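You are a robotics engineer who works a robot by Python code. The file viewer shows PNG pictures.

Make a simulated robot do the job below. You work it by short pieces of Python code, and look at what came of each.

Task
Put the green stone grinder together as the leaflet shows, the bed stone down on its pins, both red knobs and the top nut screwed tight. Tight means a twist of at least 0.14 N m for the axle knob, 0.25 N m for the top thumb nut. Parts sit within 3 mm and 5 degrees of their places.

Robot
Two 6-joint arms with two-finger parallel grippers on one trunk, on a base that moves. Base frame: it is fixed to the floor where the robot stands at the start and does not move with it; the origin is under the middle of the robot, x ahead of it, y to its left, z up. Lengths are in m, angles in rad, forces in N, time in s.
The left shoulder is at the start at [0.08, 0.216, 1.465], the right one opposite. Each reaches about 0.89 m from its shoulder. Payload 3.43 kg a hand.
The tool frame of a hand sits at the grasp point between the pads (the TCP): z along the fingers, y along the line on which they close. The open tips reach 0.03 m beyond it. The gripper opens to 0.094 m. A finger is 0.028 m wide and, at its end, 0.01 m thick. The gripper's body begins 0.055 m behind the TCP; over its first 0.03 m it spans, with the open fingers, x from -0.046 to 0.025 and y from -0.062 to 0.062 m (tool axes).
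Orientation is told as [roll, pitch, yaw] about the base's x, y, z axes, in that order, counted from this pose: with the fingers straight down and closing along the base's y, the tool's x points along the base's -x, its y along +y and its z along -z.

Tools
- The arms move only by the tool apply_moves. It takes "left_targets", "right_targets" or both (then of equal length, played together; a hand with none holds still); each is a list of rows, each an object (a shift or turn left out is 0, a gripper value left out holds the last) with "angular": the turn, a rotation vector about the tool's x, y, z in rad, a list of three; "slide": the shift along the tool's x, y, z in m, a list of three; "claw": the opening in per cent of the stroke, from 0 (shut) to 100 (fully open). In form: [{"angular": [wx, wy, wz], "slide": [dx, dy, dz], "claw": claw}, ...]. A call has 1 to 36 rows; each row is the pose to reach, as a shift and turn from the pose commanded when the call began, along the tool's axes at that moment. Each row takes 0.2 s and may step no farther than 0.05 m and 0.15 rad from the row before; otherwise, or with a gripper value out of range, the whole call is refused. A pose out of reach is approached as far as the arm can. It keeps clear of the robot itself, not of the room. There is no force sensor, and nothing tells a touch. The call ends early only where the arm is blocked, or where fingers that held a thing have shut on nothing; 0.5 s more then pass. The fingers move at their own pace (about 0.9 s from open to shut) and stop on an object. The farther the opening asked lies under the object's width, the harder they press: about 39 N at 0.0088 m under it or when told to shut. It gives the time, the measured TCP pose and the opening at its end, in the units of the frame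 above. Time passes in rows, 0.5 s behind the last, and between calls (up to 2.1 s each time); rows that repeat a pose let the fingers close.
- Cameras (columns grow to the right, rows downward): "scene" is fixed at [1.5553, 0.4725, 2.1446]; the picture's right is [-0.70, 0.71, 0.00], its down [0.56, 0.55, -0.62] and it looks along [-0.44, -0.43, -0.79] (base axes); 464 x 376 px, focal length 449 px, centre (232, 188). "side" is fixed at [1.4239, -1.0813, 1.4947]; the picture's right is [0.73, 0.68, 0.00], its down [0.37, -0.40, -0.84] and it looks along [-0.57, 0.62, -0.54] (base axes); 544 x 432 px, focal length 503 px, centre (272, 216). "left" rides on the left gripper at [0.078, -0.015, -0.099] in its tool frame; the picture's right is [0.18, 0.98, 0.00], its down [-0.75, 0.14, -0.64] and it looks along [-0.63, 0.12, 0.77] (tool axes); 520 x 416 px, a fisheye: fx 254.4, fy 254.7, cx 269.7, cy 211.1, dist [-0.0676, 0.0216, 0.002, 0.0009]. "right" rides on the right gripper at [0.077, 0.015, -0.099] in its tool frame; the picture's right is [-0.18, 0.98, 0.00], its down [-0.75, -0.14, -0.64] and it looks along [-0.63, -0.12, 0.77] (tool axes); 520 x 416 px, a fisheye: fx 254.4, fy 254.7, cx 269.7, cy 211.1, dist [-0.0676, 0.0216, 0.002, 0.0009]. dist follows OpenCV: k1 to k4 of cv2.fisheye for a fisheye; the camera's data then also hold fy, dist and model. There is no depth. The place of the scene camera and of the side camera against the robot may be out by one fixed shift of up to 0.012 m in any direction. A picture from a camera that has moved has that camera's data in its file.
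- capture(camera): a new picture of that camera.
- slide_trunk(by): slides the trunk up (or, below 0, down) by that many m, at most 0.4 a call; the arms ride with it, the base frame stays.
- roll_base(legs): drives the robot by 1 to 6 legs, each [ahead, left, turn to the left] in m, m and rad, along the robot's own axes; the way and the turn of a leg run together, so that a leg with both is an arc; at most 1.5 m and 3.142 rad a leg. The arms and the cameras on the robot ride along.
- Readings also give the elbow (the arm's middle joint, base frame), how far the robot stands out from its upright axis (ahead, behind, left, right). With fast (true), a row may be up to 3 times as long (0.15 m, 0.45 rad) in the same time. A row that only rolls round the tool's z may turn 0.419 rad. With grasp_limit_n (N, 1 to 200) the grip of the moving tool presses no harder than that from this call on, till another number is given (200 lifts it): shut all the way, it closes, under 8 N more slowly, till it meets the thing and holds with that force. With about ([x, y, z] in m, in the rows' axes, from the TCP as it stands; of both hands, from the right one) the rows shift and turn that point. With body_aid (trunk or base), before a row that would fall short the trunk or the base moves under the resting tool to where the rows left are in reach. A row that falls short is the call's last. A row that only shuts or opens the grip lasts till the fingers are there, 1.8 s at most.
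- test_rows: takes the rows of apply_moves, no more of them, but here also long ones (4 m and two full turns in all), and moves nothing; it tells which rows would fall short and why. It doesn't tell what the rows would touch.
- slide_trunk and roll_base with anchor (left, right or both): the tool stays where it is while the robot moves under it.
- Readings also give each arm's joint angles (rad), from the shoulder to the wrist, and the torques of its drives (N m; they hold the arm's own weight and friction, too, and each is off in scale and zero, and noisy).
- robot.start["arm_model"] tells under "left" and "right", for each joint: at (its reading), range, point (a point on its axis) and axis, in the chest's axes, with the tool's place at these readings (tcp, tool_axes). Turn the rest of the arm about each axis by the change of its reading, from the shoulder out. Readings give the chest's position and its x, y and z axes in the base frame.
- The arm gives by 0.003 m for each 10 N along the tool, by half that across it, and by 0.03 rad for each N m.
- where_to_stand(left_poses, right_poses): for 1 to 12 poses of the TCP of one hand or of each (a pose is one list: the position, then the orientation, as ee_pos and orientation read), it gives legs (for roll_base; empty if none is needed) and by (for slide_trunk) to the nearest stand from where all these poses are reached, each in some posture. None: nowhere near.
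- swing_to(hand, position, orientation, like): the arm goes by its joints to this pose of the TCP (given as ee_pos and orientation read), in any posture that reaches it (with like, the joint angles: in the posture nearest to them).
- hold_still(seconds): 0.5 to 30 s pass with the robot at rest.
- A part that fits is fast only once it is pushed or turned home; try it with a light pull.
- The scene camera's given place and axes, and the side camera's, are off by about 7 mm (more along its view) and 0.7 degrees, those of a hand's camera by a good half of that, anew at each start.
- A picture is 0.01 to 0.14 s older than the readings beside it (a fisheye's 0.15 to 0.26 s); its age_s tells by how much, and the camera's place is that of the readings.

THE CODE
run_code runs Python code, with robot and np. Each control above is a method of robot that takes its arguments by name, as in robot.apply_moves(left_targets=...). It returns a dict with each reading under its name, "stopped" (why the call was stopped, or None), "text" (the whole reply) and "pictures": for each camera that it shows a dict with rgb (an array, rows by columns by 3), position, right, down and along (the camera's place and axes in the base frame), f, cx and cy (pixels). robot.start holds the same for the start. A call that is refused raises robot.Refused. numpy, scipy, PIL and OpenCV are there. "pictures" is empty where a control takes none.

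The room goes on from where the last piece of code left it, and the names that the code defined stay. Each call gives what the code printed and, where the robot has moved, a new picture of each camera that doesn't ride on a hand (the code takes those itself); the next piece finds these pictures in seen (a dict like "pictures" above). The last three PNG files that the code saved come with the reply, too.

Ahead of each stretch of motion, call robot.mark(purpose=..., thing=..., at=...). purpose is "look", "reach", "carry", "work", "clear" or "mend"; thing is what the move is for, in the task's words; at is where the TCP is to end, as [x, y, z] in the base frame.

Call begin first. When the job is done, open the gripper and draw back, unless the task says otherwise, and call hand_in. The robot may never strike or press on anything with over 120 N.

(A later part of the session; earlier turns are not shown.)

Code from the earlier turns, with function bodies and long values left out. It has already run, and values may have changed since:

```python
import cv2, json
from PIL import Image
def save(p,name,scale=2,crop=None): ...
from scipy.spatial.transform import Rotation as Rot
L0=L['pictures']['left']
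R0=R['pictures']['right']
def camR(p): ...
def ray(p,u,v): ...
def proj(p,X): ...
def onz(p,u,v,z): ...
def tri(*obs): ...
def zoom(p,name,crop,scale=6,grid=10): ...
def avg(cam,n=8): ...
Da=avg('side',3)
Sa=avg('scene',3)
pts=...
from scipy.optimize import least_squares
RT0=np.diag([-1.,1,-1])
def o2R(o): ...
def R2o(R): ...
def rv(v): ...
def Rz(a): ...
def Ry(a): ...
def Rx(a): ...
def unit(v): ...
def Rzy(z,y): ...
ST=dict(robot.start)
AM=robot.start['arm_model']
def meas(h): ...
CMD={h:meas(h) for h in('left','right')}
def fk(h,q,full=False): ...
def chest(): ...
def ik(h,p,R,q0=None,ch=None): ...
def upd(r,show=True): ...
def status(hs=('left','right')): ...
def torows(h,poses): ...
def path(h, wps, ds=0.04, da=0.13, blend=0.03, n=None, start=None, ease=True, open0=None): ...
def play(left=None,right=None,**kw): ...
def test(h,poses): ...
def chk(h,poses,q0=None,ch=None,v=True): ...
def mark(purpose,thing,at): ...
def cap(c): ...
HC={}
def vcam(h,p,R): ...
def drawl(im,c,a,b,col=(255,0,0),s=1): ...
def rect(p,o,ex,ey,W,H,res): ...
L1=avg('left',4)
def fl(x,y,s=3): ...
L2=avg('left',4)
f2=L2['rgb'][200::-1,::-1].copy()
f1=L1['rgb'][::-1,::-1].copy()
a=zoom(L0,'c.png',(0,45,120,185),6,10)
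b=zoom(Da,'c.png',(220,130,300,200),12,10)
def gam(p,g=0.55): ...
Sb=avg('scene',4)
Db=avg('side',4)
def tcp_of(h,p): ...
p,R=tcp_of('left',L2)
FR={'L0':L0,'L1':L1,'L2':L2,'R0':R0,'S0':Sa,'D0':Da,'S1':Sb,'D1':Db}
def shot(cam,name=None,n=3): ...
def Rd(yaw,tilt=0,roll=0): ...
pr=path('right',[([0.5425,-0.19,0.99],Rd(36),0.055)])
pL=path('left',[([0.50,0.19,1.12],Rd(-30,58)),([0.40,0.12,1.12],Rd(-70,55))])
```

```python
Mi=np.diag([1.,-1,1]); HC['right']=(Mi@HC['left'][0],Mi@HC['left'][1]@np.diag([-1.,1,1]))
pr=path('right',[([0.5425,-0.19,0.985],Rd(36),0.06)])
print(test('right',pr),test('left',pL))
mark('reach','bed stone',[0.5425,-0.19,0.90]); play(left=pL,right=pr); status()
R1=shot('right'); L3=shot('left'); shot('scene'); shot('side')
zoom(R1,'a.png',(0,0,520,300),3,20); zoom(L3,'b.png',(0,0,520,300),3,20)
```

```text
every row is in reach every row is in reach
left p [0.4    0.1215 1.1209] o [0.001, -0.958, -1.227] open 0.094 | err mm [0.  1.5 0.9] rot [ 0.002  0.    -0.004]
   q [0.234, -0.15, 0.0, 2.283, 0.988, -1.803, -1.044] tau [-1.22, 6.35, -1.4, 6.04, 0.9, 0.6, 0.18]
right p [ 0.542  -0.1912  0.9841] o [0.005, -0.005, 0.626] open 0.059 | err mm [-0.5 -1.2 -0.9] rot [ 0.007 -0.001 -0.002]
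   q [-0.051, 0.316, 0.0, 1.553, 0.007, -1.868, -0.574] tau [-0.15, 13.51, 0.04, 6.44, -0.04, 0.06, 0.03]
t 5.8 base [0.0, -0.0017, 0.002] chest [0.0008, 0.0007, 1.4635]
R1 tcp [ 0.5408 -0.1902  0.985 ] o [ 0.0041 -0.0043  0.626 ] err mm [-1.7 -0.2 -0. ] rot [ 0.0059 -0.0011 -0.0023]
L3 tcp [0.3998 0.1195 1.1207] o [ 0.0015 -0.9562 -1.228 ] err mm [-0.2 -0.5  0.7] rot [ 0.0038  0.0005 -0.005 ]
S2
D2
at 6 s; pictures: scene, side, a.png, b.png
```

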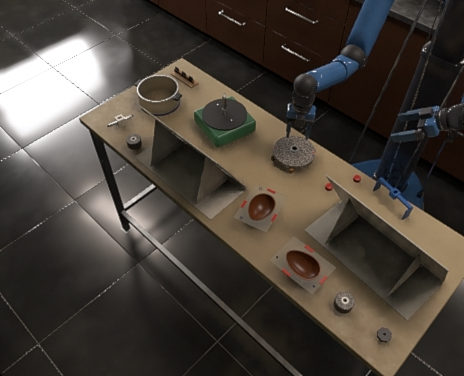

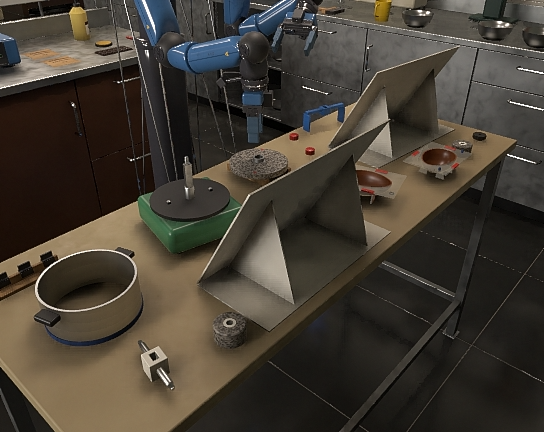

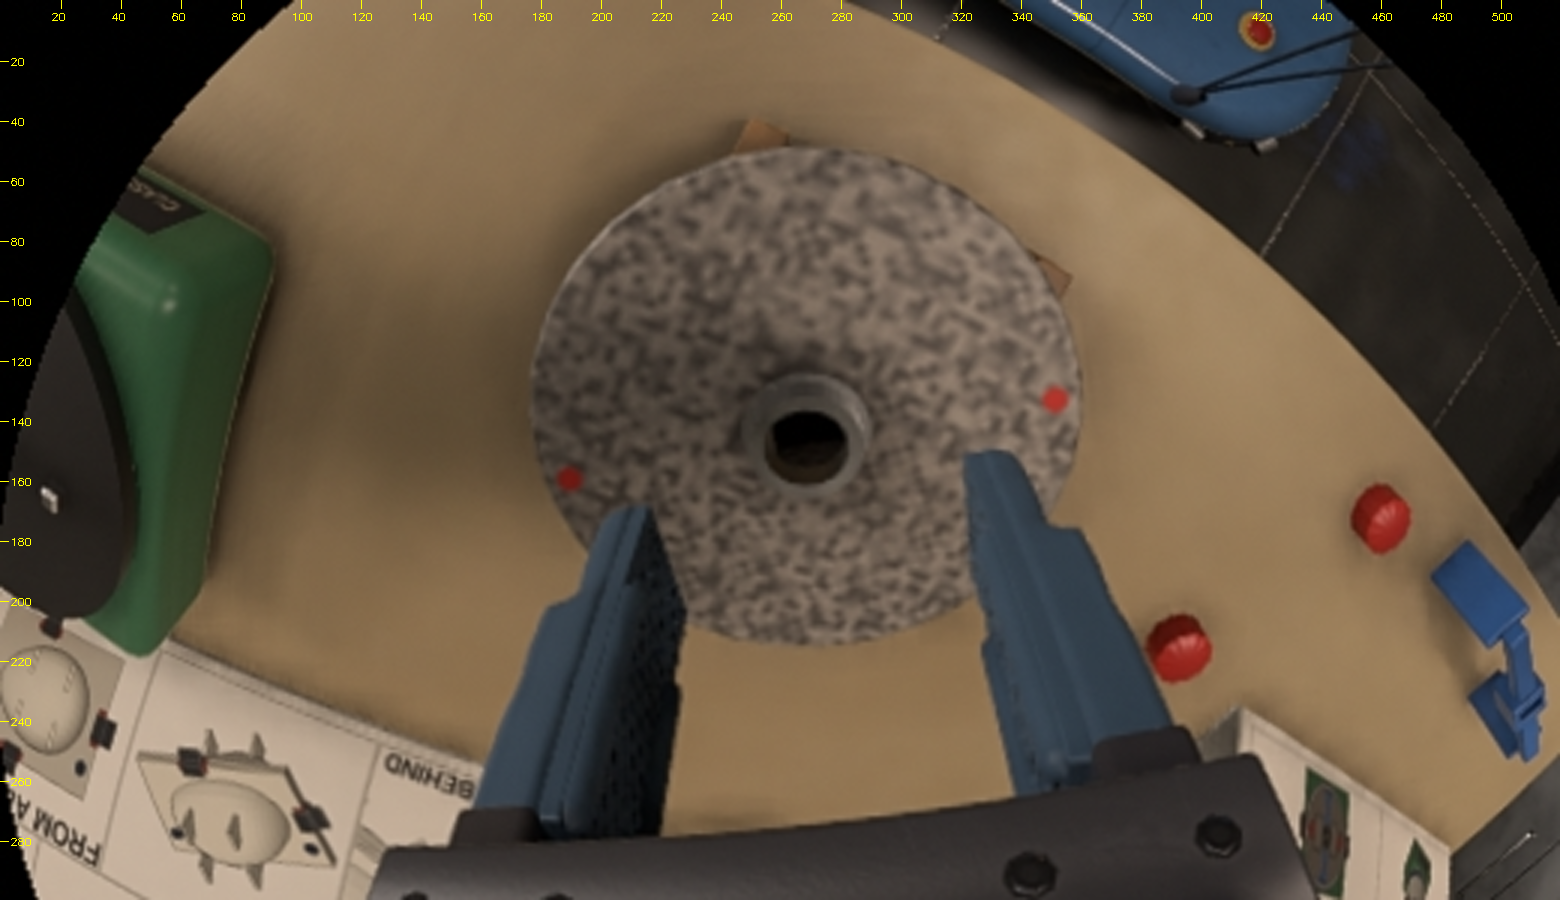

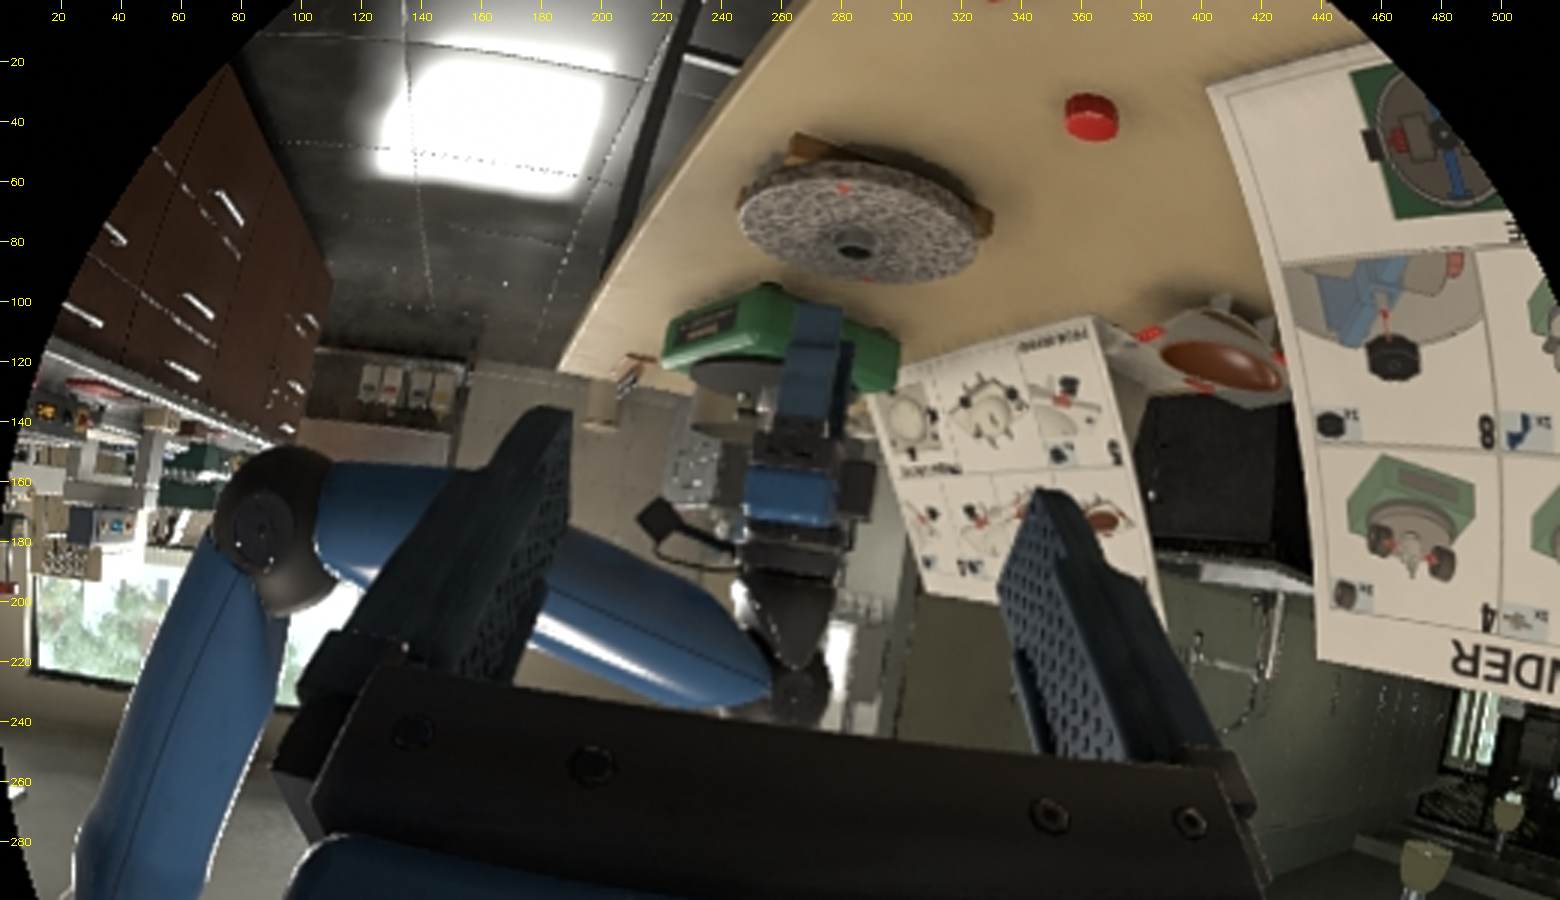

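```python
def blob(p,u,v,r=6,kind='red'):
    im=p['rgb'].astype(float)
    for it in range(3):
        x0,y0=int(round(u))-r,int(round(v))-r; w=im[max(y0,0):y0+2*r+1,max(x0,0):x0+2*r+1]; x0=max(x0,0);y0=max(y0,0)
        s={'red':(w[...,0]-w[...,1])/(w[...,0]+w[...,1]+10),'dark':-w.mean(2),'bright':w.mean(2)}[kind]
        b=np.median(np.r_[s[0],s[-1],s[:,0],s[:,-1]]); s=np.clip((s-b)/(s.max()-b)-0.3,0,0.4)
        ys,xs=np.mgrid[:s.shape[0],:s.shape[1]]; u=x0+(xs*s).sum()/s.sum(); v=y0+(ys*s).sum()/s.sum()
    return float(u),float(v)
OBS={}
def ob(name,fr,u,v,s=0.5): OBS[(name,fr)]=(u,v,s)
for k,(a,b) in pts.items():
    if k in('eg_tl',): continue
    s=1.0 if k[:2] in('lf','eg') or k in('shaft_top','axleE1','axleE2') else 0.4
    ob(k,'S0',*a,s); ob(k,'D0',*b,s)
for n,f,uv,r in [('dotA','R1',(189.5,159),8),('dotB','R1',(351,133),8),('dotA','L0',(28,150),5),('dotB','L0',(71,86.5),6),('dotB','L3',(281,62.3),4),('dotA','L3',(289,92.7),3),
   ('dotA','S0',(274.8,147.5),3),('dotB','S0',(312.6,151.8),3),('dotA','D0',(254.3,171.8),3),('dotB','D0',(261.7,149),3)]:
    b=blob(FR[f],*uv,r); print(n,f,np.round(b,2)); ob(n,f,*b,0.3)
def tiles(items,name,r=14,s=10,cols=5):
    out=[]
    for it in items:
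        f,u,v=it[:3]; im=np.pad(gam(FR[f],0.7),((r+50,r+50),(r+50,r+50),(0,0))); x0,y0=int(round(u))-r,int(round(v))-r
        t=cv2.resize(im[y0+r+50:y0+3*r+51,x0+r+50:x0+3*r+51],None,fx=s,fy=s,interpolation=cv2.INTER_CUBIC)
        X,Y=int((u-x0+.5)*s),int((v-y0+.5)*s); cv2.drawMarker(t,(X,Y),(0,255,0),0,9,1)
        cv2.putText(t,f"{it[3] if len(it)>3 else ''} {f} {u:.1f},{v:.1f}",(2,12),0,.42,(255,255,0),1); t[:, -1]=255; t[-1]=255; out.append(t)
    while len(out)%cols: out.append(np.zeros_like(out[0]))
    Image.fromarray(np.vstack([np.hstack(out[i:i+cols]) for i in range(0,len(out),cols)])).save(name)
items=[('R1',268,148.7,'hub'),('L0',40,125.8,'hub'),('L3',284.3,83.5,'hub'),('R1',413.5,235.5,'lf_br'),('L0',243,155,'lf_br'),('L3',401.5,29,'lf_br'),('R0',483,234,'lf_br'),('L1',*fl(1275,1127),'lf_br'),
('L3',438.7,219,'lf_tr'),('L2',519-1183/3,200-35/3,'lf_tr'),('L2',519-143/3,200-18/3,'lf_tl'),('L0',466,387,'lf_tl'),('L0',474,221,'lf_bl'),('L1',*fl(245,1125),'lf_bl'),
('L3',364,104.7,'eg_bl'),('L0',88,236.5,'eg_bl'),('L1',*fl(1365,867),'eg_bl'),('L2',519-1403/3,200-418/3,'eg_bl'),('L1',*fl(1281,527),'eg_tl'),('L2',519-1286/3,200-41/3,'eg_tl'),('L0',76,385,'eg_tl'),('D0',390,118.6,'eg_tl'),('L1',*fl(1488,548),'eg_tr'),('L2',519-1503/3,200-23/3,'eg_tr'),('R1',15.8,166,'pinB')]
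tiles(items,'a.png')
zoom(gam(R1,0.7),'b.png',(170,110,380,230),8,10)
```

```text
dotA R1 [189.49 159.17]
dotB R1 [351.28 132.78]
dotA L0 [ 27.98 150.16]
dotB L0 [71.1  86.63]
dotB L3 [280.86  62.41]
dotA L3 [288.88  92.84]
dotA S0 [275.02 147.54]
dotB S0 [312.8  152.17]
dotA D0 [254.23 171.74]
dotB D0 [261.77 148.94]
at 6 s; pictures: a.png, b.png
```

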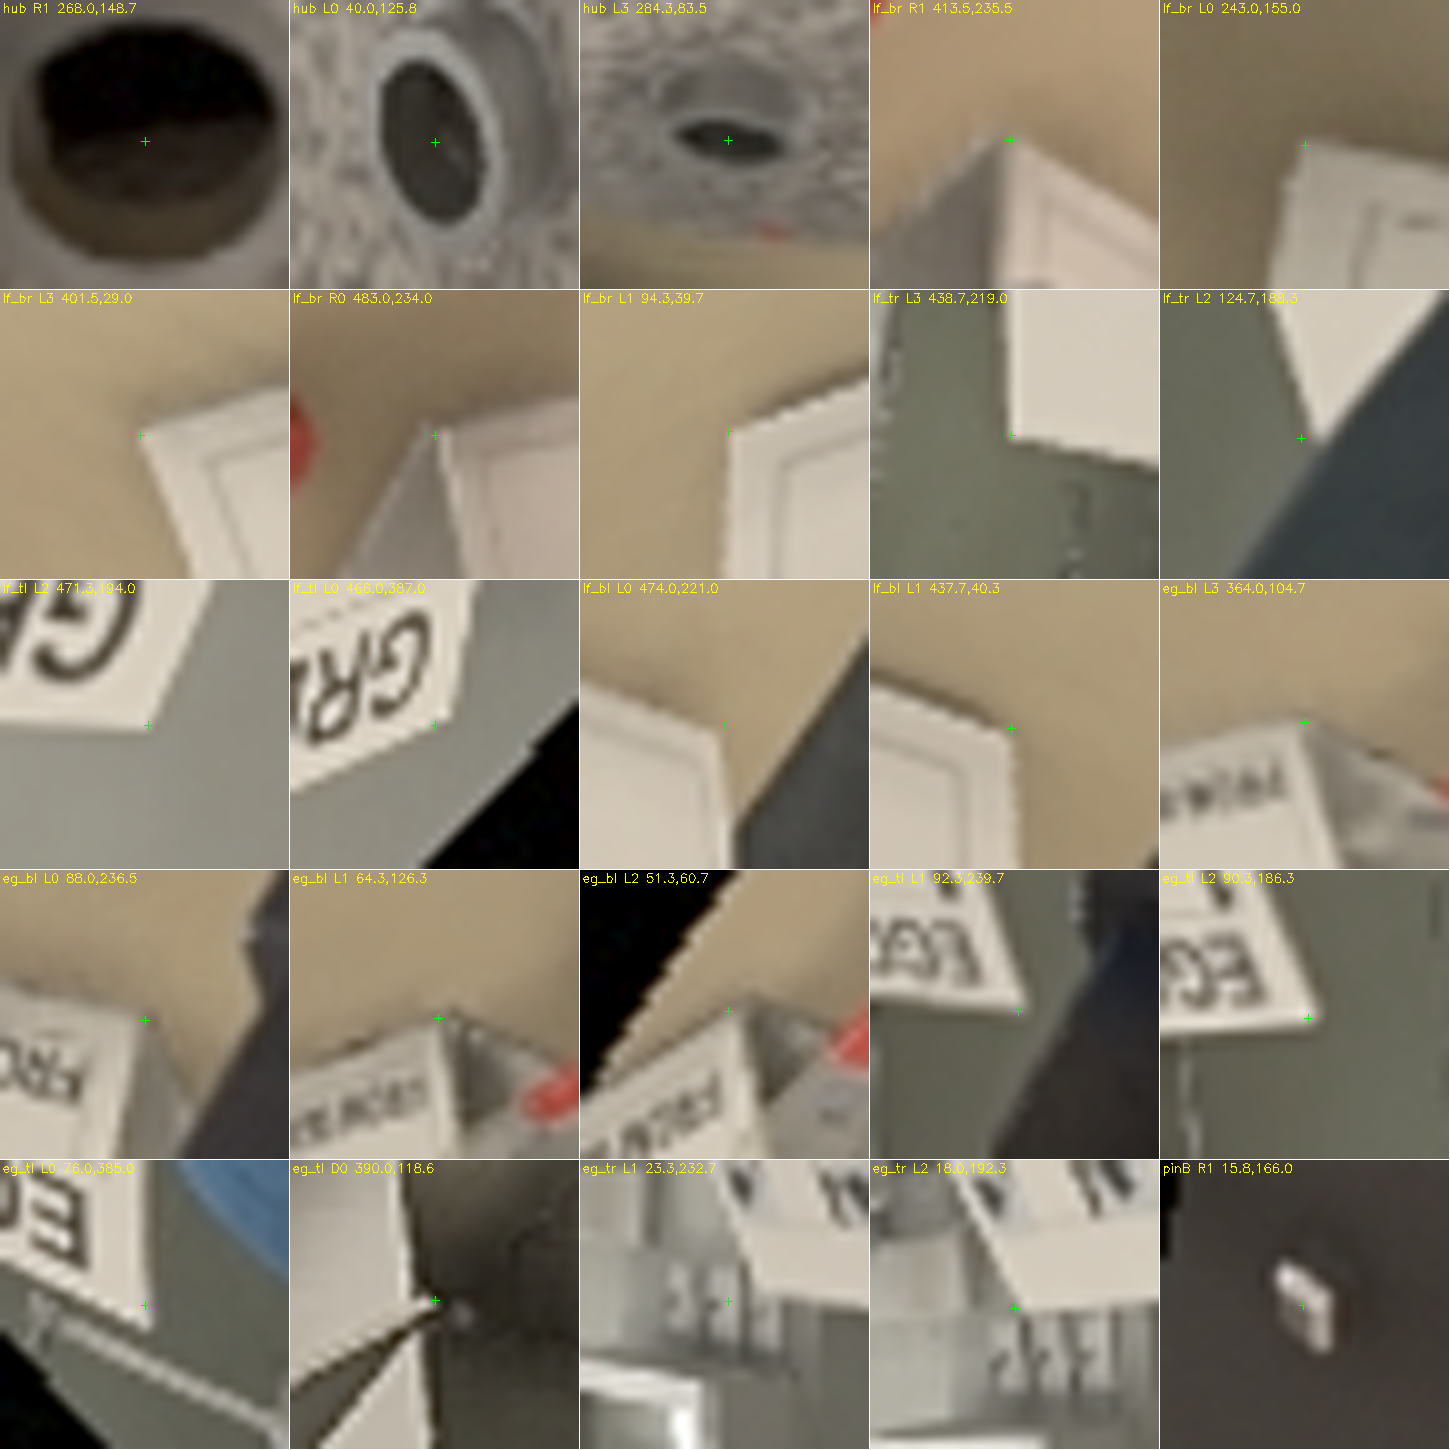

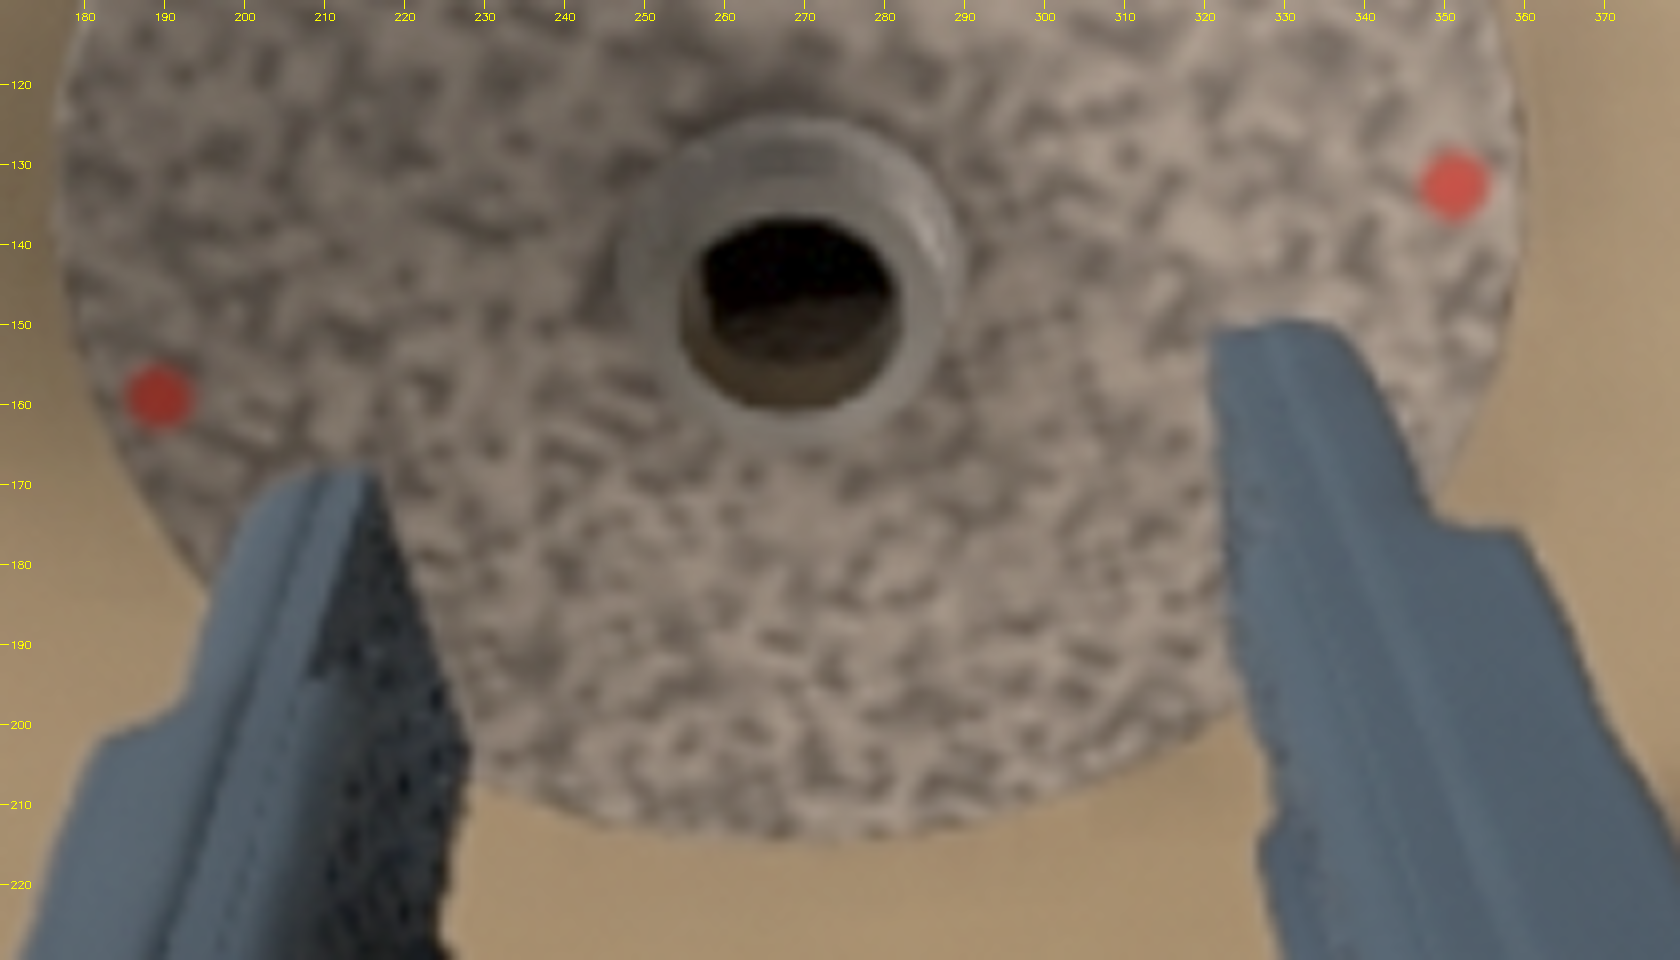

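```python
for n,f,u,v in [('stone_hub','R1',268.1,148.8),('stone_hub','L0',39.8,125.9),('stone_hub','L3',284.3,83.5),('lf_br','R1',413.7,235.7),('lf_br','L0',243,154.7),('lf_br','L3',401.5,28.9),('lf_br','R0',483.3,233.5),('lf_br','L1',94.5,39.7),
('lf_tr','L3',438.5,219),('lf_tl','L2',471.3,194.5),('lf_tl','L0',467.3,386.8),('lf_bl','L0',473,222),('lf_bl','L1',437.8,41.2),('eg_bl','L3',363.3,104.9),('eg_bl','L0',87.7,236.3),('eg_bl','L1',64.2,126.2),('eg_bl','L2',52.2,60.2),
('eg_tl','L1',92.9,239.7),('eg_tl','L2',91.5,186.3),('eg_tl','L0',76.5,387.3),('eg_tl','D0',389.3,118.3),('eg_tr','L1',26.8,232.3),('eg_tr','L2',19.3,192.5)]: ob(n,f,u,v,0.3 if n=='stone_hub' else 0.6)
ob('pinB','R1',14.2,164,1.0)
FR['L0']['rd']=(robot.start['left_ee_pos'],robot.start['left_orientation']); FR['R0']['rd']=(robot.start['right_ee_pos'],robot.start['right_orientation'])
FR['L1']['rd']=([0.56,0.2907,1.0607],[0.199,-0.797,-0.339]); FR['L2']['rd']=([0.6405,0.2194,1.11],[0.303,-1.016,-0.418])
FR['L3']['rd']=(ST['left_ee_pos'],ST['left_orientation']); FR['R1']['rd']=(ST['right_ee_pos'],ST['right_orientation'])
_shot=shot
def shot(cam,name=None,n=3):
    p=_shot(cam,name,n)
    if cam in('left','right'): p['rd']=(ST[cam+'_ee_pos'],ST[cam+'_orientation']); p['q']=ST[cam+'_joint angles']; p['ch']=chest(); p['cmd']=CMD[cam]
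    return p
items=[('L0',137.5,244),('L0',197,255),('L0',349,272.5),('L0',396,274.5),('L3',190,136),('R0',137,303),('R0',184.5,304.5),('R0',343,291.5),('R0',405.5,278.5),('L0',345,162.5),('R0',191,174.5),('R0',350,148),('R1',216.3,168.3),('R1',320.7,150.3),('R1',228,202),('R0',203.5,205),('R0',351.5,184),('L0',331.5,195),('L3',190,171),('L1',*fl(990,835))]
tiles(items,'a.png',r=10,s=13)
for h,f,o in(('left','L0',0.094),('right','R0',0.094),('right','R1',0.059)):
    t,R=tcp_of(h,FR[f]); print(f,proj(FR[f],np.array([t+R@np.array([x,s*o/2,0.03]) for x in(0.014,-0.014) for s in(-1,1)])).round(1).tolist())
```

```text
L0 [[193.6, 141.9], [350.2, 168.0], [192.5, 181.9], [335.6, 203.5]]
R0 [[189.2, 168.1], [345.8, 141.9], [203.8, 203.5], [346.9, 181.9]]
R1 [[215.7, 162.4], [316.2, 145.4], [228.5, 199.4], [320.1, 185.6]]
at 6 s; pictures: a.png
```

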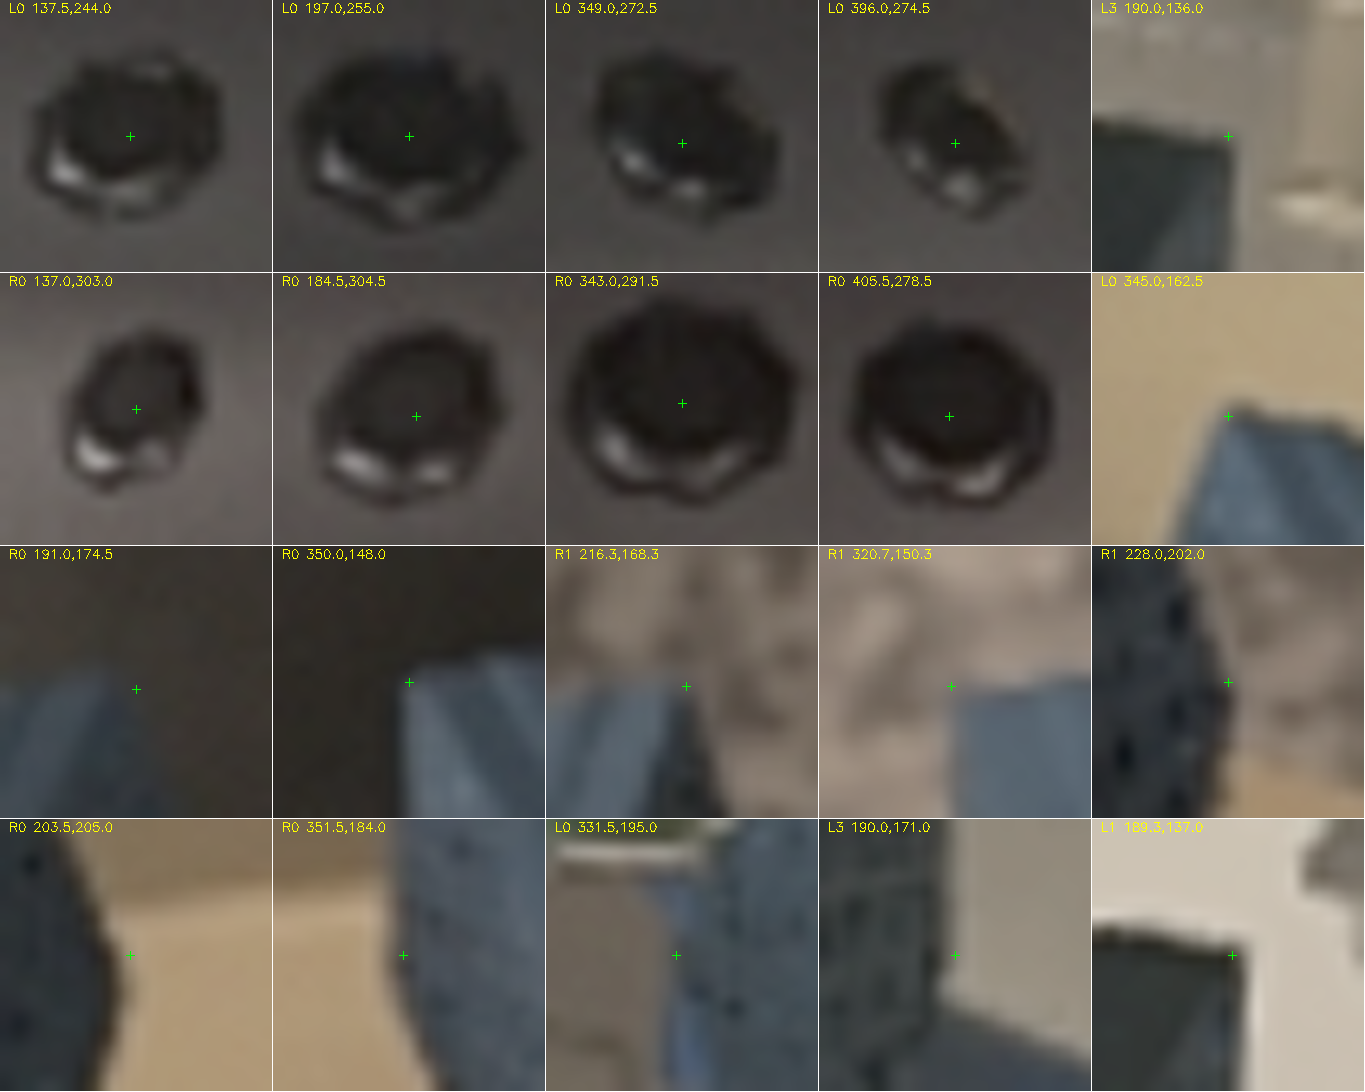

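```python
CN={'L':'left','R':'right','S':'scene','D':'side'}
CAL={c:np.zeros(6) for c in 'LRSD'}; FC={}; LM={}
TP=np.array([0.025,-0.063,0.024,0.042,0.013,0.03,0.0])
def tcp0(f):
    p=FR[f]
    if 'tcp0' not in p:
        t,R=tcp_of(CN[f[0]],p); t2,R2=np.array(p['rd'][0]),o2R(p['rd'][1])
        p['tcp0']=((t+t2)/2,rv(0.5*Rot.from_matrix(R2@R.T).as_rotvec())@R)
    return p['tcp0']
def tcpf(f,fc=None):
    t,R=tcp0(f); d=(FC if fc is None else fc).get(f)
    return (t,R) if d is None else (t+d[:3],rv(d[3:])@R)
INTR={c:{k:v for k,v in FR[c+'0'].items() if k in('f','fy','cx','cy','dist','model')} for c in 'LRSD'}
def hcam(c,t,R,cal=None):
    d=(CAL if cal is None else cal)[c]; o,M=HC[CN[c]]; q=dict(INTR[c])
    q['position']=t+R@(o+M@d[:3]); q['right'],q['down'],q['along']=(R@M@rv(d[3:])).T; return q
def C(f,cal=None,fc=None):
    c=f[0]
    if c in 'LR': q=hcam(c,*tcpf(f,fc),cal)
    else:
        d=(CAL if cal is None else cal)[c]; p=FR[c+'0']; M=Rot.from_matrix(camR(p)).as_matrix(); q=dict(INTR[c])
        q['position']=p['position']+M@d[:3]; q['right'],q['down'],q['along']=(M@rv(d[3:])).T
    q['rgb']=FR[f]['rgb']; return q
def CT(f):
    q=hcam(f[0],np.zeros(3),np.eye(3)); q['rgb']=FR[f]['rgb']; return q
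SCR={'L':[(137.3,244),(196.8,255.1),(349.3,272),(395.8,274.2)],'R':[(136.8,303),(184,304.5),(343,291.5),(405.8,278.4)]}
TIP=[('L',-0.047,190.3,136.4),('L',0.047,345.2,161.2),('R',-0.047,189,173.2),('R',0.047,349.3,147.3),('R',-0.0297,216,167.6),('R',0.0297,320.7,150.7)]
EXTRA=[]
def BA(v=True):
    obs={k:o for k,o in OBS.items()}
    names=sorted({k[0] for k in obs}); names=[n for n in names if sum(k[0]==n for k in obs)>1]
    frs=sorted({k[1] for k in obs if k[0] in names}); hf=[f for f in frs if f[0] in 'LR']
    for n in names:
        if n not in LM: LM[n]=tri(*[(C(k[1]),*o[:2]) for k,o in obs.items() if k[0]==n])[0]
    byf={f:(np.array([names.index(k[0]) for k in obs if k[1]==f and k[0] in names]),np.array([o for k,o in obs.items() if k[1]==f and k[0] in names])) for f in frs}
    x0=np.r_[np.concatenate([CAL[c] for c in 'LRSD']),TP,np.concatenate([FC.get(f,np.zeros(6)) for f in hf]),np.concatenate([LM[n] for n in names])]
    def un(x): return {c:x[6*i:6*i+6] for i,c in enumerate('LRSD')},x[24:31],{f:x[31+6*i:37+6*i] for i,f in enumerate(hf)},x[31+6*len(hf):].reshape(-1,3)
    def res(x,det=False):
        cal,tp,fc,X=un(x); r=[]; dd={}
        for f in frs:
            i,o=byf[f]; e=proj(C(f,cal,fc),X[i])-o[:,:2]; r.append((e/o[:,2:]).ravel()); dd[f]=e
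        for c in 'LR':
            q=hcam(c,np.zeros(3),np.eye(3),cal)
            e=proj(q,np.array([[tp[0],y,tp[1]] for y in(-tp[3],-tp[2],tp[2],tp[3])]))-SCR[c]; r.append(e.ravel()/0.5); dd['scr'+c]=e
            T=[t for t in TIP if t[0]==c]; e=proj(q,np.array([[tp[4],t[1]+np.sign(t[1])*tp[6],tp[5]] for t in T]))-[t[2:] for t in T]; r.append(e.ravel()/0.5); dd['tip'+c]=e
            r.append(cal[c]/[.003,.003,.004,.006,.006,.006])
        for c in 'SD': r.append(cal[c]/[.008,.008,.012,.012,.012,.012])
        r.append((tp-[0.025,-0.063,0.024,0.042,0.013,0.03,0])/[.004,.01,.01,.01,.001,.001,.0005])
        for f in hf: r.append(fc[f]/[.0005,.0005,.0005,.0012,.0012,.0012])
        lm=dict(zip(names,X))
        for g in EXTRA: r.append(np.atleast_1d(g(lm)))
        return dd if det else np.concatenate(r)
    s=least_squares(res,x0,loss='soft_l1',f_scale=2,x_scale=0.001,max_nfev=25)
    cal,tp,fc,X=un(s.x); CAL.update(cal); TP[:]=tp; FC.update(fc); LM.update(dict(zip(names,X)))
    sd=np.sqrt(np.diag(np.linalg.pinv(s.jac.T@s.jac))); print('cost',round(s.cost,1),'n',len(s.fun)-len(x0))
    for i,c in enumerate('LRSD'): print(c,(CAL[c]*1000).round(1),'+-',(sd[6*i:6*i+6]*1000).round(1))
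    print('TP',TP)
    dd=res(s.x,True)
    for f in frs:
        for i,e,o in zip(byf[f][0],dd[f],byf[f][1]):
            if np.linalg.norm(e)>2.5*o[2]: print('  big',names[i],f,e.round(1))
    if v:
        for k in('scrL','scrR','tipL','tipR'): print(k,dd[k].round(1).tolist())
        for n,s_ in zip(names,un(sd)[3]): print(n,LM[n],(s_*1000).round(1))
EXTRA=[lambda m:(m['dotA'][2]-m['dotB'][2])/0.0002, lambda m:(m['pinA'][2]-m['pinB'][2])/0.0005, lambda m:((m['dotA']+m['dotB'])/2-m['stone_hub'])[:2]/0.0003,
 lambda m:(m['rollerL'][2]-m['rollerR'][2])/0.0005, lambda m:(m['knob1'][2]-m['knob2'][2])/0.0005,lambda m:(m['lf_br'][2]-m['lf_bl'][2])/0.0005,lambda m:(m['lf_br'][2]-m['eg_bl'][2])/0.001,
 lambda m:(m['lf_tr'][2]-m['lf_tl'][2])/0.001,lambda m:(m['eg_tr'][2]-m['eg_tl'][2])/0.001]
import time; t0=time.time(); BA(); print(time.time()-t0)
```

```text
cost 69.5 n 106
L [ 3.   3.4 -4.3  4.5 -0.9  2.5] +- [0.3 1.  0.8 2.2 1.7 1.3]
R [-2.2 -5.4  1.1  1.9  3.5 -2.2] +- [0.4 1.  0.8 3.1 2.6 1.6]
S [-1.  -4.9  2.7 -0.   0.8 -8.1] +- [6.3 6.5 6.3 3.8 3.6 2.9]
D [  0.3  -1.1 -11.7   2.9   3.2   0.3] +- [4.4 4.2 5.1 3.  3.2 3. ]
TP [ 0.0249 -0.062   0.0219  0.0399  0.0163  0.0305  0.0004]
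  big eg_tr D0 [ 0.5 -2.7]
  big lf_bl L0 [-0.2  2.2]
  big lf_br L1 [-1.9 -0.2]
  big lf_bl L1 [ 0.2 -1.7]
  big lf_br L3 [ 0.6 -1.8]
  big eg_tr S0 [-2.1 -3.4]
scrL [[0.0, 0.3], [-0.1, 0.1], [-0.2, -0.1], [-0.0, -0.3]]
scrR [[-0.1, 0.0], [-0.2, 0.0], [-0.0, -0.1], [0.0, -0.0]]
tipL [[0.8, -0.3], [-0.1, 0.0]]
tipR [[0.2, 0.1], [0.8, 0.1], [-0.1, 0.2], [-0.2, 0.1]]
axle [ 0.9134 -0.8078  0.8805] [2.5 3.1 2.5]
axleE1 [ 0.9708 -0.818   0.8623] [3.6 3.6 4.3]
axleE2 [ 0.8556 -0.797   0.8635] [3.9 3.5 4.1]
dotA [ 0.5911 -0.2483  0.8823] [0.8 0.8 1.2]
dotB [ 0.5068 -0.131   0.8823] [0.7 0.6 1.2]
eg_bl [ 0.7924 -0.2087  0.8479] [2.5 2.8 1.8]
eg_foot [ 0.9883 -0.6188  0.848 ] [3.2 3.6 3.9]
eg_tl [ 0.94   -0.2015  1.1119] [3.2 2.7 1.6]
eg_tr [ 0.9413 -0.6115  1.1107] [3.5 4.3 1.9]
knob1 [0.469  0.0523 0.8568] [1.9 1.7 1.8]
knob2 [0.5754 0.0026 0.8569] [1.7 1.6 1.8]
lf_bl [0.6289 0.5004 0.8491] [2.5 2.2 1.6]
lf_br [0.5923 0.0723 0.849 ] [1.1 0.8 1.5]
lf_foot [0.8063 0.4795 0.8373] [4.  3.8 4.8]
lf_tl [0.7726 0.4782 1.1129] [2.6 2.8 1.3]
lf_tr [0.7411 0.058  1.1128] [2.9 1.8 1.3]
nut [0.9023 0.4537 0.8602] [2.7 2.6 2.6]
pinA [ 0.6133 -0.5426  0.9302] [1.9 2.  1.5]
pinB [ 0.636  -0.4418  0.9302] [1.5 1.8 1.4]
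rollerL [0.908  0.3119 0.8787] [2.4 2.2 2. ]
rollerR [ 0.9462 -0.6729  0.8789] [2.3 2.8 2. ]
scraper [0.4715 0.2016 0.9109] [2.1 2.  2.1]
shaft_top [ 0.6233 -0.4907  1.023 ] [3.9 3.1 3.1]
stone_hub [ 0.549  -0.1898  0.8929] [0.7 0.7 1.2]
1.8466014862060547
at 6 s; pictures: none, as the robot has not moved
```

```python
def act(h):
    f=[k for k in FR if k[0]==h[0].upper()][-1]; return tcpf(f)
OFF={'left':(np.zeros(3),np.zeros(3)),'right':(np.zeros(3),np.zeros(3))}
def learn(h,g=1.0):
    t,R=act(h); a,b=t-CMD[h][0],Rot.from_matrix(R@CMD[h][1].T).as_rotvec()
    OFF[h]=(OFF[h][0]*(1-g)+a*g,OFF[h][1]*(1-g)+b*g); print('off',h,(OFF[h][0]*1000).round(1),OFF[h][1].round(4))
def cm(h,p,R,o=None): return (np.array(p,float)-OFF[h][0],rv(-OFF[h][1])@R,o)
learn('right',0.7)
play(right=path('right',[cm('right',[0.549,-0.1898,0.928],Rd(35.7),0.046)],ds=0.025)); status('right')
R2=shot('right'); shot('left')
def show(f,names,out,crop=None,s=4,extra=None,g=0.7):
    c=C(f); crop=crop or (0,0,c['rgb'].shape[1],300); im=zoom(gam(c,g),out,crop,s,10 if s>4 else 20)
    for n in names:
        u,v=proj(c,LM[n] if isinstance(n,str) else n)[0]; cv2.drawMarker(im,(int((u-crop[0]+.5)*s),int((v-crop[1]+.5)*s)),(0,255,0),0,9,1)
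    for L_ in (extra or []):
        uv=(proj(c,L_)-crop[:2]+.5)*s-.5; cv2.polylines(im,[(uv*16).round().astype(np.int32)],False,(0,255,255),1,cv2.LINE_AA,4)
    Image.fromarray(im).save(out); return im
def circ(c,r,n=(0,0,1),N=48):
    n=unit(n); a=unit(np.cross(n,[1,0,0] if abs(n[0])<0.9 else [0,1,0])); b=np.cross(n,a); t=np.linspace(0,2*np.pi,N+1)[:,None]
    return np.array(c)+r*(np.cos(t)*a+np.sin(t)*b)
def line(*P_): return np.vstack([np.linspace(a,b,10) for a,b in zip(P_[:-1],P_[1:])])
hub=LM['stone_hub']; Z=np.array([0,0,1.])
show('R2',['dotA','dotB','stone_hub'],'a.png',(120,40,420,280),5,[circ(hub,0.0115),circ(hub,0.017),circ(hub-0.0106*Z,0.017),circ(hub-0.0106*Z,0.08)])
```

```text
off right [-0.8 -0.7 -0.8] [ 0.0043 -0.0007 -0.0015]
right p [ 0.5497 -0.1893  0.9269] o [-0.004, 0.005, 0.625] open 0.0449 | err mm [-0.1 -0.2 -1.9] rot [-0.002  0.001  0.   ]
   q [-0.058, 0.325, 0.0, 1.36, -0.007, -1.686, -0.567] tau [-0.24, 14.3, -0.15, 6.49, 0.0, 0.02, -0.03]
t 7.3 base [0.0, -0.0017, 0.002] chest [0.0006, 0.0005, 1.4635]
R2 tcp [ 0.5489 -0.1897  0.9272] o [-0.0042  0.0059  0.6272] err mm [-0.9 -0.6 -1.6] rot [-0.0026  0.0017  0.0026]
L4 tcp [0.3998 0.1194 1.1207] o [ 0.0006 -0.956  -1.2263] err mm [-0.2 -0.6  0.7] rot [ 0.0038  0.001  -0.0041]
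at 7 s; pictures: scene, side, a.png
```

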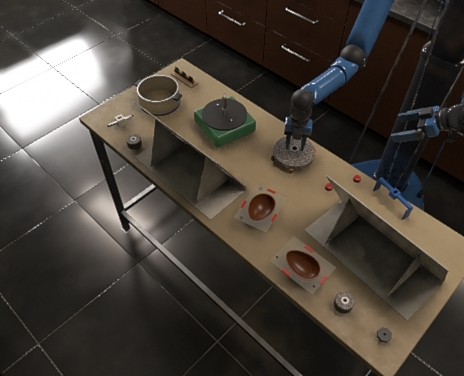

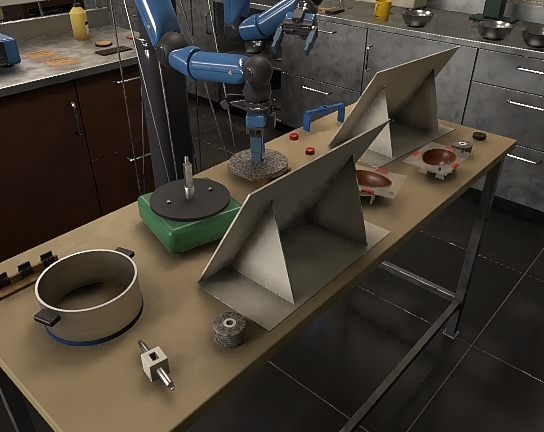

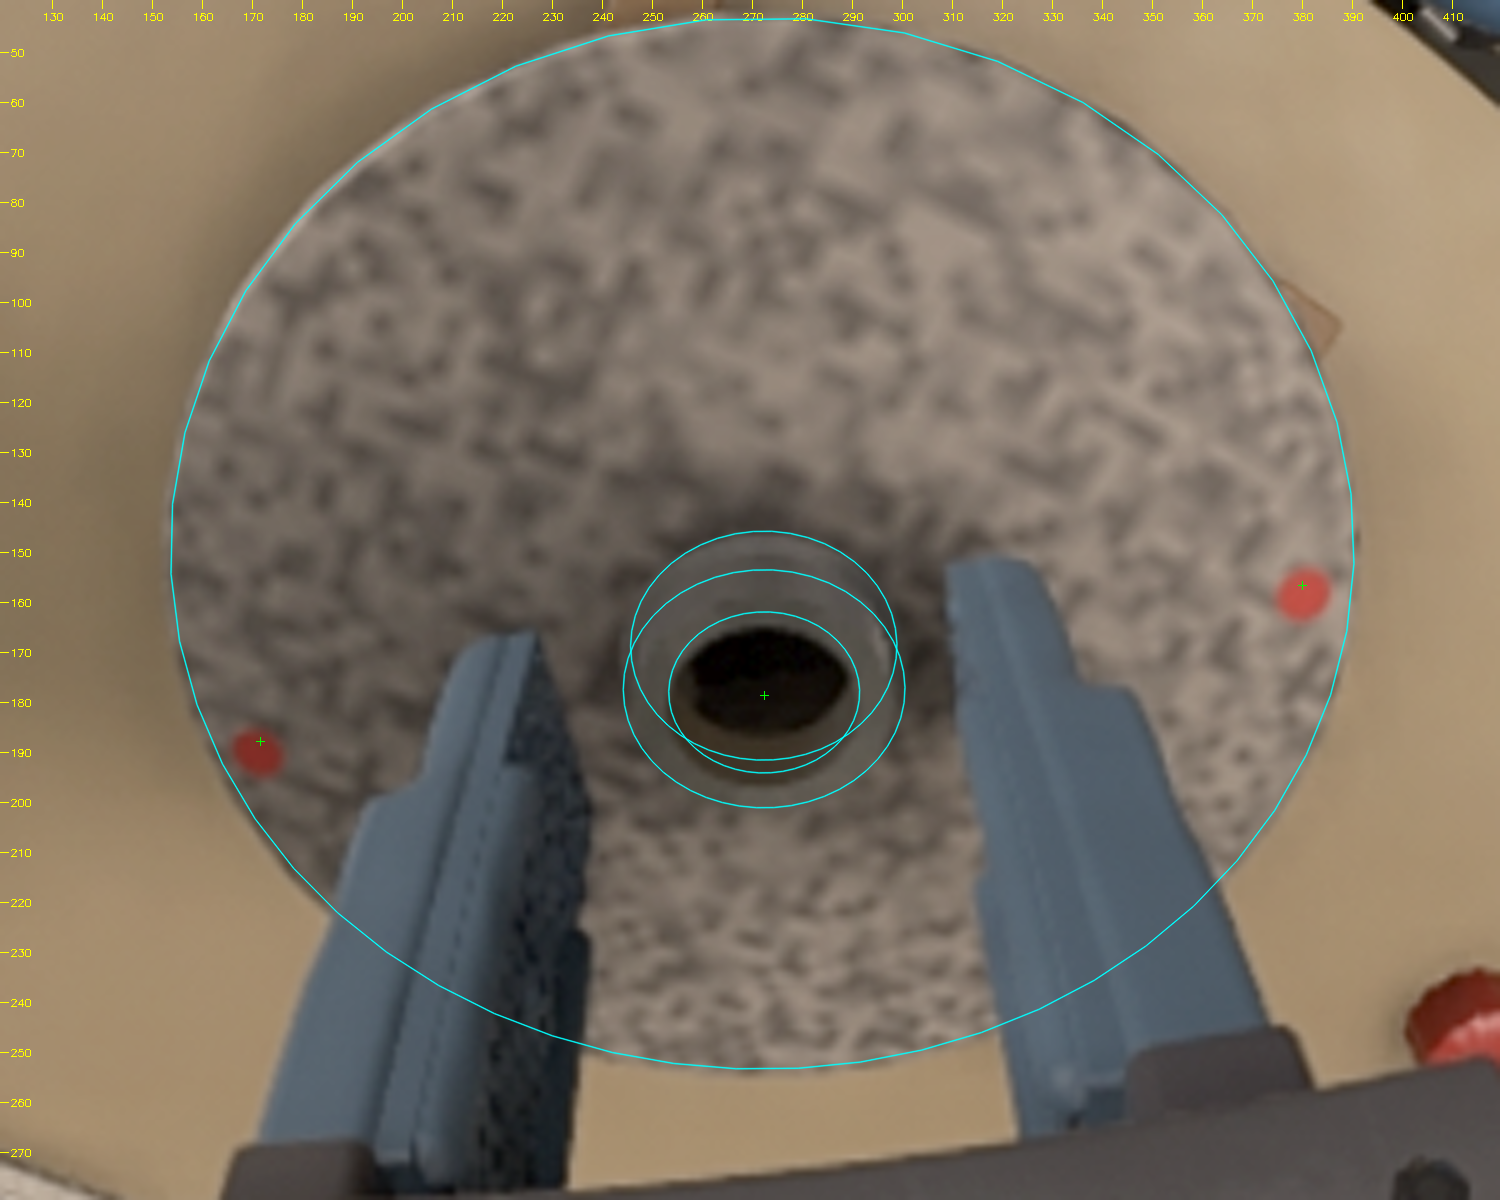

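```python
ob('dotA','R2',*blob(R2,171,190,9),0.3); ob('dotB','R2',*blob(R2,380,158,9),0.3); ob('stone_hub','R2',272,180.8,0.5)
TIP+= [('R',-0.0226,226.3,165.8),('R',0.0226,308.3,152.5)]
for k in [('eg_tr','S0'),('eg_tr','D0')]: OBS.pop(k,None)
PATCH={}
def pmatch(n,f,rng=10,thr=0.88):
    ref,uv0,a,b,res,h=PATCH[n]; cr=C(ref); nn=np.cross(a,b); o,d=ray(cr,*uv0); X=o+d*((LM[n]-o)@nn)/(d@nn)
    c=C(f); uv=proj(c,X)[0]; H,W=c['rgb'].shape[:2]; vd=unit(X-c['position'])
    if not(8<uv[0]<W-8 and 8<uv[1]<H-8) or vd@c['along']<0.3 or (vd@nn)*np.sign(d@nn)<0.35: return None
    g=lambda im:cv2.GaussianBlur(cv2.cvtColor(im,cv2.COLOR_RGB2GRAY).astype(np.float32),(0,0),1.5)
    T=g(rect(cr,X-(a+b)*h*res,a,b,(2*h+1.5)*res,(2*h+1.5)*res,res)); k=h+rng
    I=g(rect(c,X-(a+b)*k*res,a,b,(2*k+1.5)*res,(2*k+1.5)*res,res))
    m=cv2.matchTemplate(I,T,cv2.TM_CCOEFF_NORMED); _,mx,_,(x,y)=cv2.minMaxLoc(m)
    if mx<thr or not(0<x<2*rng and 0<y<2*rng): return None
    dx=0.5*(m[y,x-1]-m[y,x+1])/(m[y,x-1]-2*mx+m[y,x+1]); dy=0.5*(m[y-1,x]-m[y+1,x])/(m[y-1,x]-2*mx+m[y+1,x])
    return proj(c,X+a*(x+dx-rng)*res+b*(y+dy-rng)*res)[0]
def addpatch(n,ref,X,a,b,res,h):
    uv=proj(C(ref),X)[0]; PATCH[n]=(ref,uv,unit(a),unit(b),res,h); LM[n]=np.array(X); ob(n,ref,*uv,0.4)
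def matchall(pre,frs,**kw):
    for f in frs:
        k=0
        for n in PATCH:
            if n.startswith(pre) and PATCH[n][0]!=f:
                uv=pmatch(n,f,**kw)
                if uv is not None: ob(n,f,*uv,0.4); k+=1
        print(pre,f,k,end='; ')
    print()
def autopatch(pre,ref,o,a,b,W,H,res,h,N,md):
    im=rect(C(ref),o,a,b,W,H,res); g=cv2.cvtColor(im,cv2.COLOR_RGB2GRAY)
    paper=((im[...,0].astype(int)>im[...,2])&(g>95)).astype(np.uint8); paper=cv2.morphologyEx(paper,cv2.MORPH_CLOSE,np.ones((int(0.02/res),)*2,np.uint8))
    mask=cv2.erode(paper,np.ones((2*h+3,2*h+3),np.uint8),borderValue=0)
    ps=cv2.goodFeaturesToTrack(cv2.GaussianBlur(g,(0,0),1.5),N,0.03,md/res,mask=mask,blockSize=15)
    for i,(x,y) in enumerate(ps[:,0]): addpatch(f'{pre}{ref}_{i}',ref,o+a*x*res+b*y*res,a,b,res,h)
    print(pre,ref,len(ps))
X_,Y_=np.eye(3)[:2]
for i in range(10):
    a=i*np.pi/5; addpatch(f'st{i}','R1',np.array([hub[0]+0.055*np.cos(a),hub[1]+0.055*np.sin(a),LM['dotA'][2]]),X_,Y_,0.0004,28)
matchall('st',['R2','L0'],thr=0.75)
def board(pre):
    tl,tr,bl=LM[pre+'_tl'],LM[pre+'_tr'],LM[pre+'_bl']; a=unit(tr-tl); b=bl-tl; return tl,a,unit(b-a*(a@b))
autopatch('lfp','L1',*board('lf'),0.42,0.3,0.0006,20,22,0.04); autopatch('lfp','L2',*board('lf'),0.42,0.2,0.0006,20,8,0.05)
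matchall('lfp',['L0','L1','L2','L3'],rng=16)
autopatch('egp','L3',*board('eg'),0.42,0.3,0.001,20,10,0.04); autopatch('egp','R1',*board('eg'),0.42,0.3,0.001,18,8,0.04)
matchall('egp',['L0','L1','L2','L3','R1','R2'],rng=12)
_BA=BA
def BA(names=None):
    _BA(False)
    for n in (names or []): print(n,LM[n])
BA(['dotA','dotB','stone_hub','pinA','pinB','shaft_top','lf_bl','lf_br','lf_tl','lf_tr'])
```

```text
st R2 6; st L0 5; 
lfp L1 22
lfp L2 8
lfp L0 10; lfp L1 1; lfp L2 13; lfp L3 6; 
egp L3 10
egp R1 8
egp L0 10; egp L1 18; egp L2 12; egp L3 5; egp R1 3; egp R2 8; 
cost 74.5 n 255
L [ 2.5  5.8 -5.9 -1.   0.2  2.4] +- [0.3 0.7 0.6 1.6 1.5 1.2]
R [-1.8 -3.1 -0.5 -3.2  4.8 -0.9] +- [0.3 0.7 0.6 2.5 2.1 1.4]
S [ 3.4 -7.3 -2.2 -0.2 -2.2 -6.1] +- [6.3 6.8 6.  3.9 3.6 3.3]
D [ -9.3  -1.2 -11.7   6.1  12.1  -2.8] +- [5.1 4.2 4.8 3.  3.7 2.8]
TP [ 0.023  -0.0644  0.0223  0.0406  0.0138  0.0293  0.0011]
dotA [ 0.5923 -0.2469  0.887 ]
dotB [ 0.5082 -0.13    0.887 ]
stone_hub [ 0.5502 -0.1886  0.8974]
pinA [ 0.6146 -0.5425  0.9343]
pinB [ 0.637  -0.4413  0.9342]
shaft_top [ 0.6254 -0.4917  1.0281]
lf_bl [0.6262 0.4941 0.8551]
lf_br [0.5927 0.0723 0.855 ]
lf_tl [0.7746 0.4811 1.1183]
lf_tr [0.742  0.06   1.1176]
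at 7 s; pictures: none, as the robot has not moved
```

```python
def fingers(t,R,o):
    out=[]
    for s in(-1,1):
        for y in (o/2,o/2+0.01): out.append(line(*[t+R@np.array([x,s*y,z]) for x,z in[(0.014,0.0),(0.014,0.03),(-0.014,0.03),(-0.014,0.0)]]))
    return out
t,R=tcpf('R2'); print(t,R2o(R)); hub=LM['stone_hub']; shot('side')
ex_=fingers(t,R,0.045)+[circ(hub-0.0104*Z,0.08),circ(hub-0.0304*Z,0.08)]
a=show('L4',['dotB'],'a.png',(235,40,335,130),8,ex_); b=show('D3',['dotA'],'a.png',(210,100,310,190),8,ex_)
a2=show('L4',[],'a.png',(235,40,335,130),8); b2=show('D3',[],'a.png',(210,100,310,190),8)
Image.fromarray(np.vstack([np.hstack([a,b]),np.hstack([a2,b2])])).save('a.png')
```

```text
[ 0.5489 -0.1896  0.9269] [-0.004   0.0055  0.6255]
D3
at 7 s; pictures: a.png
```

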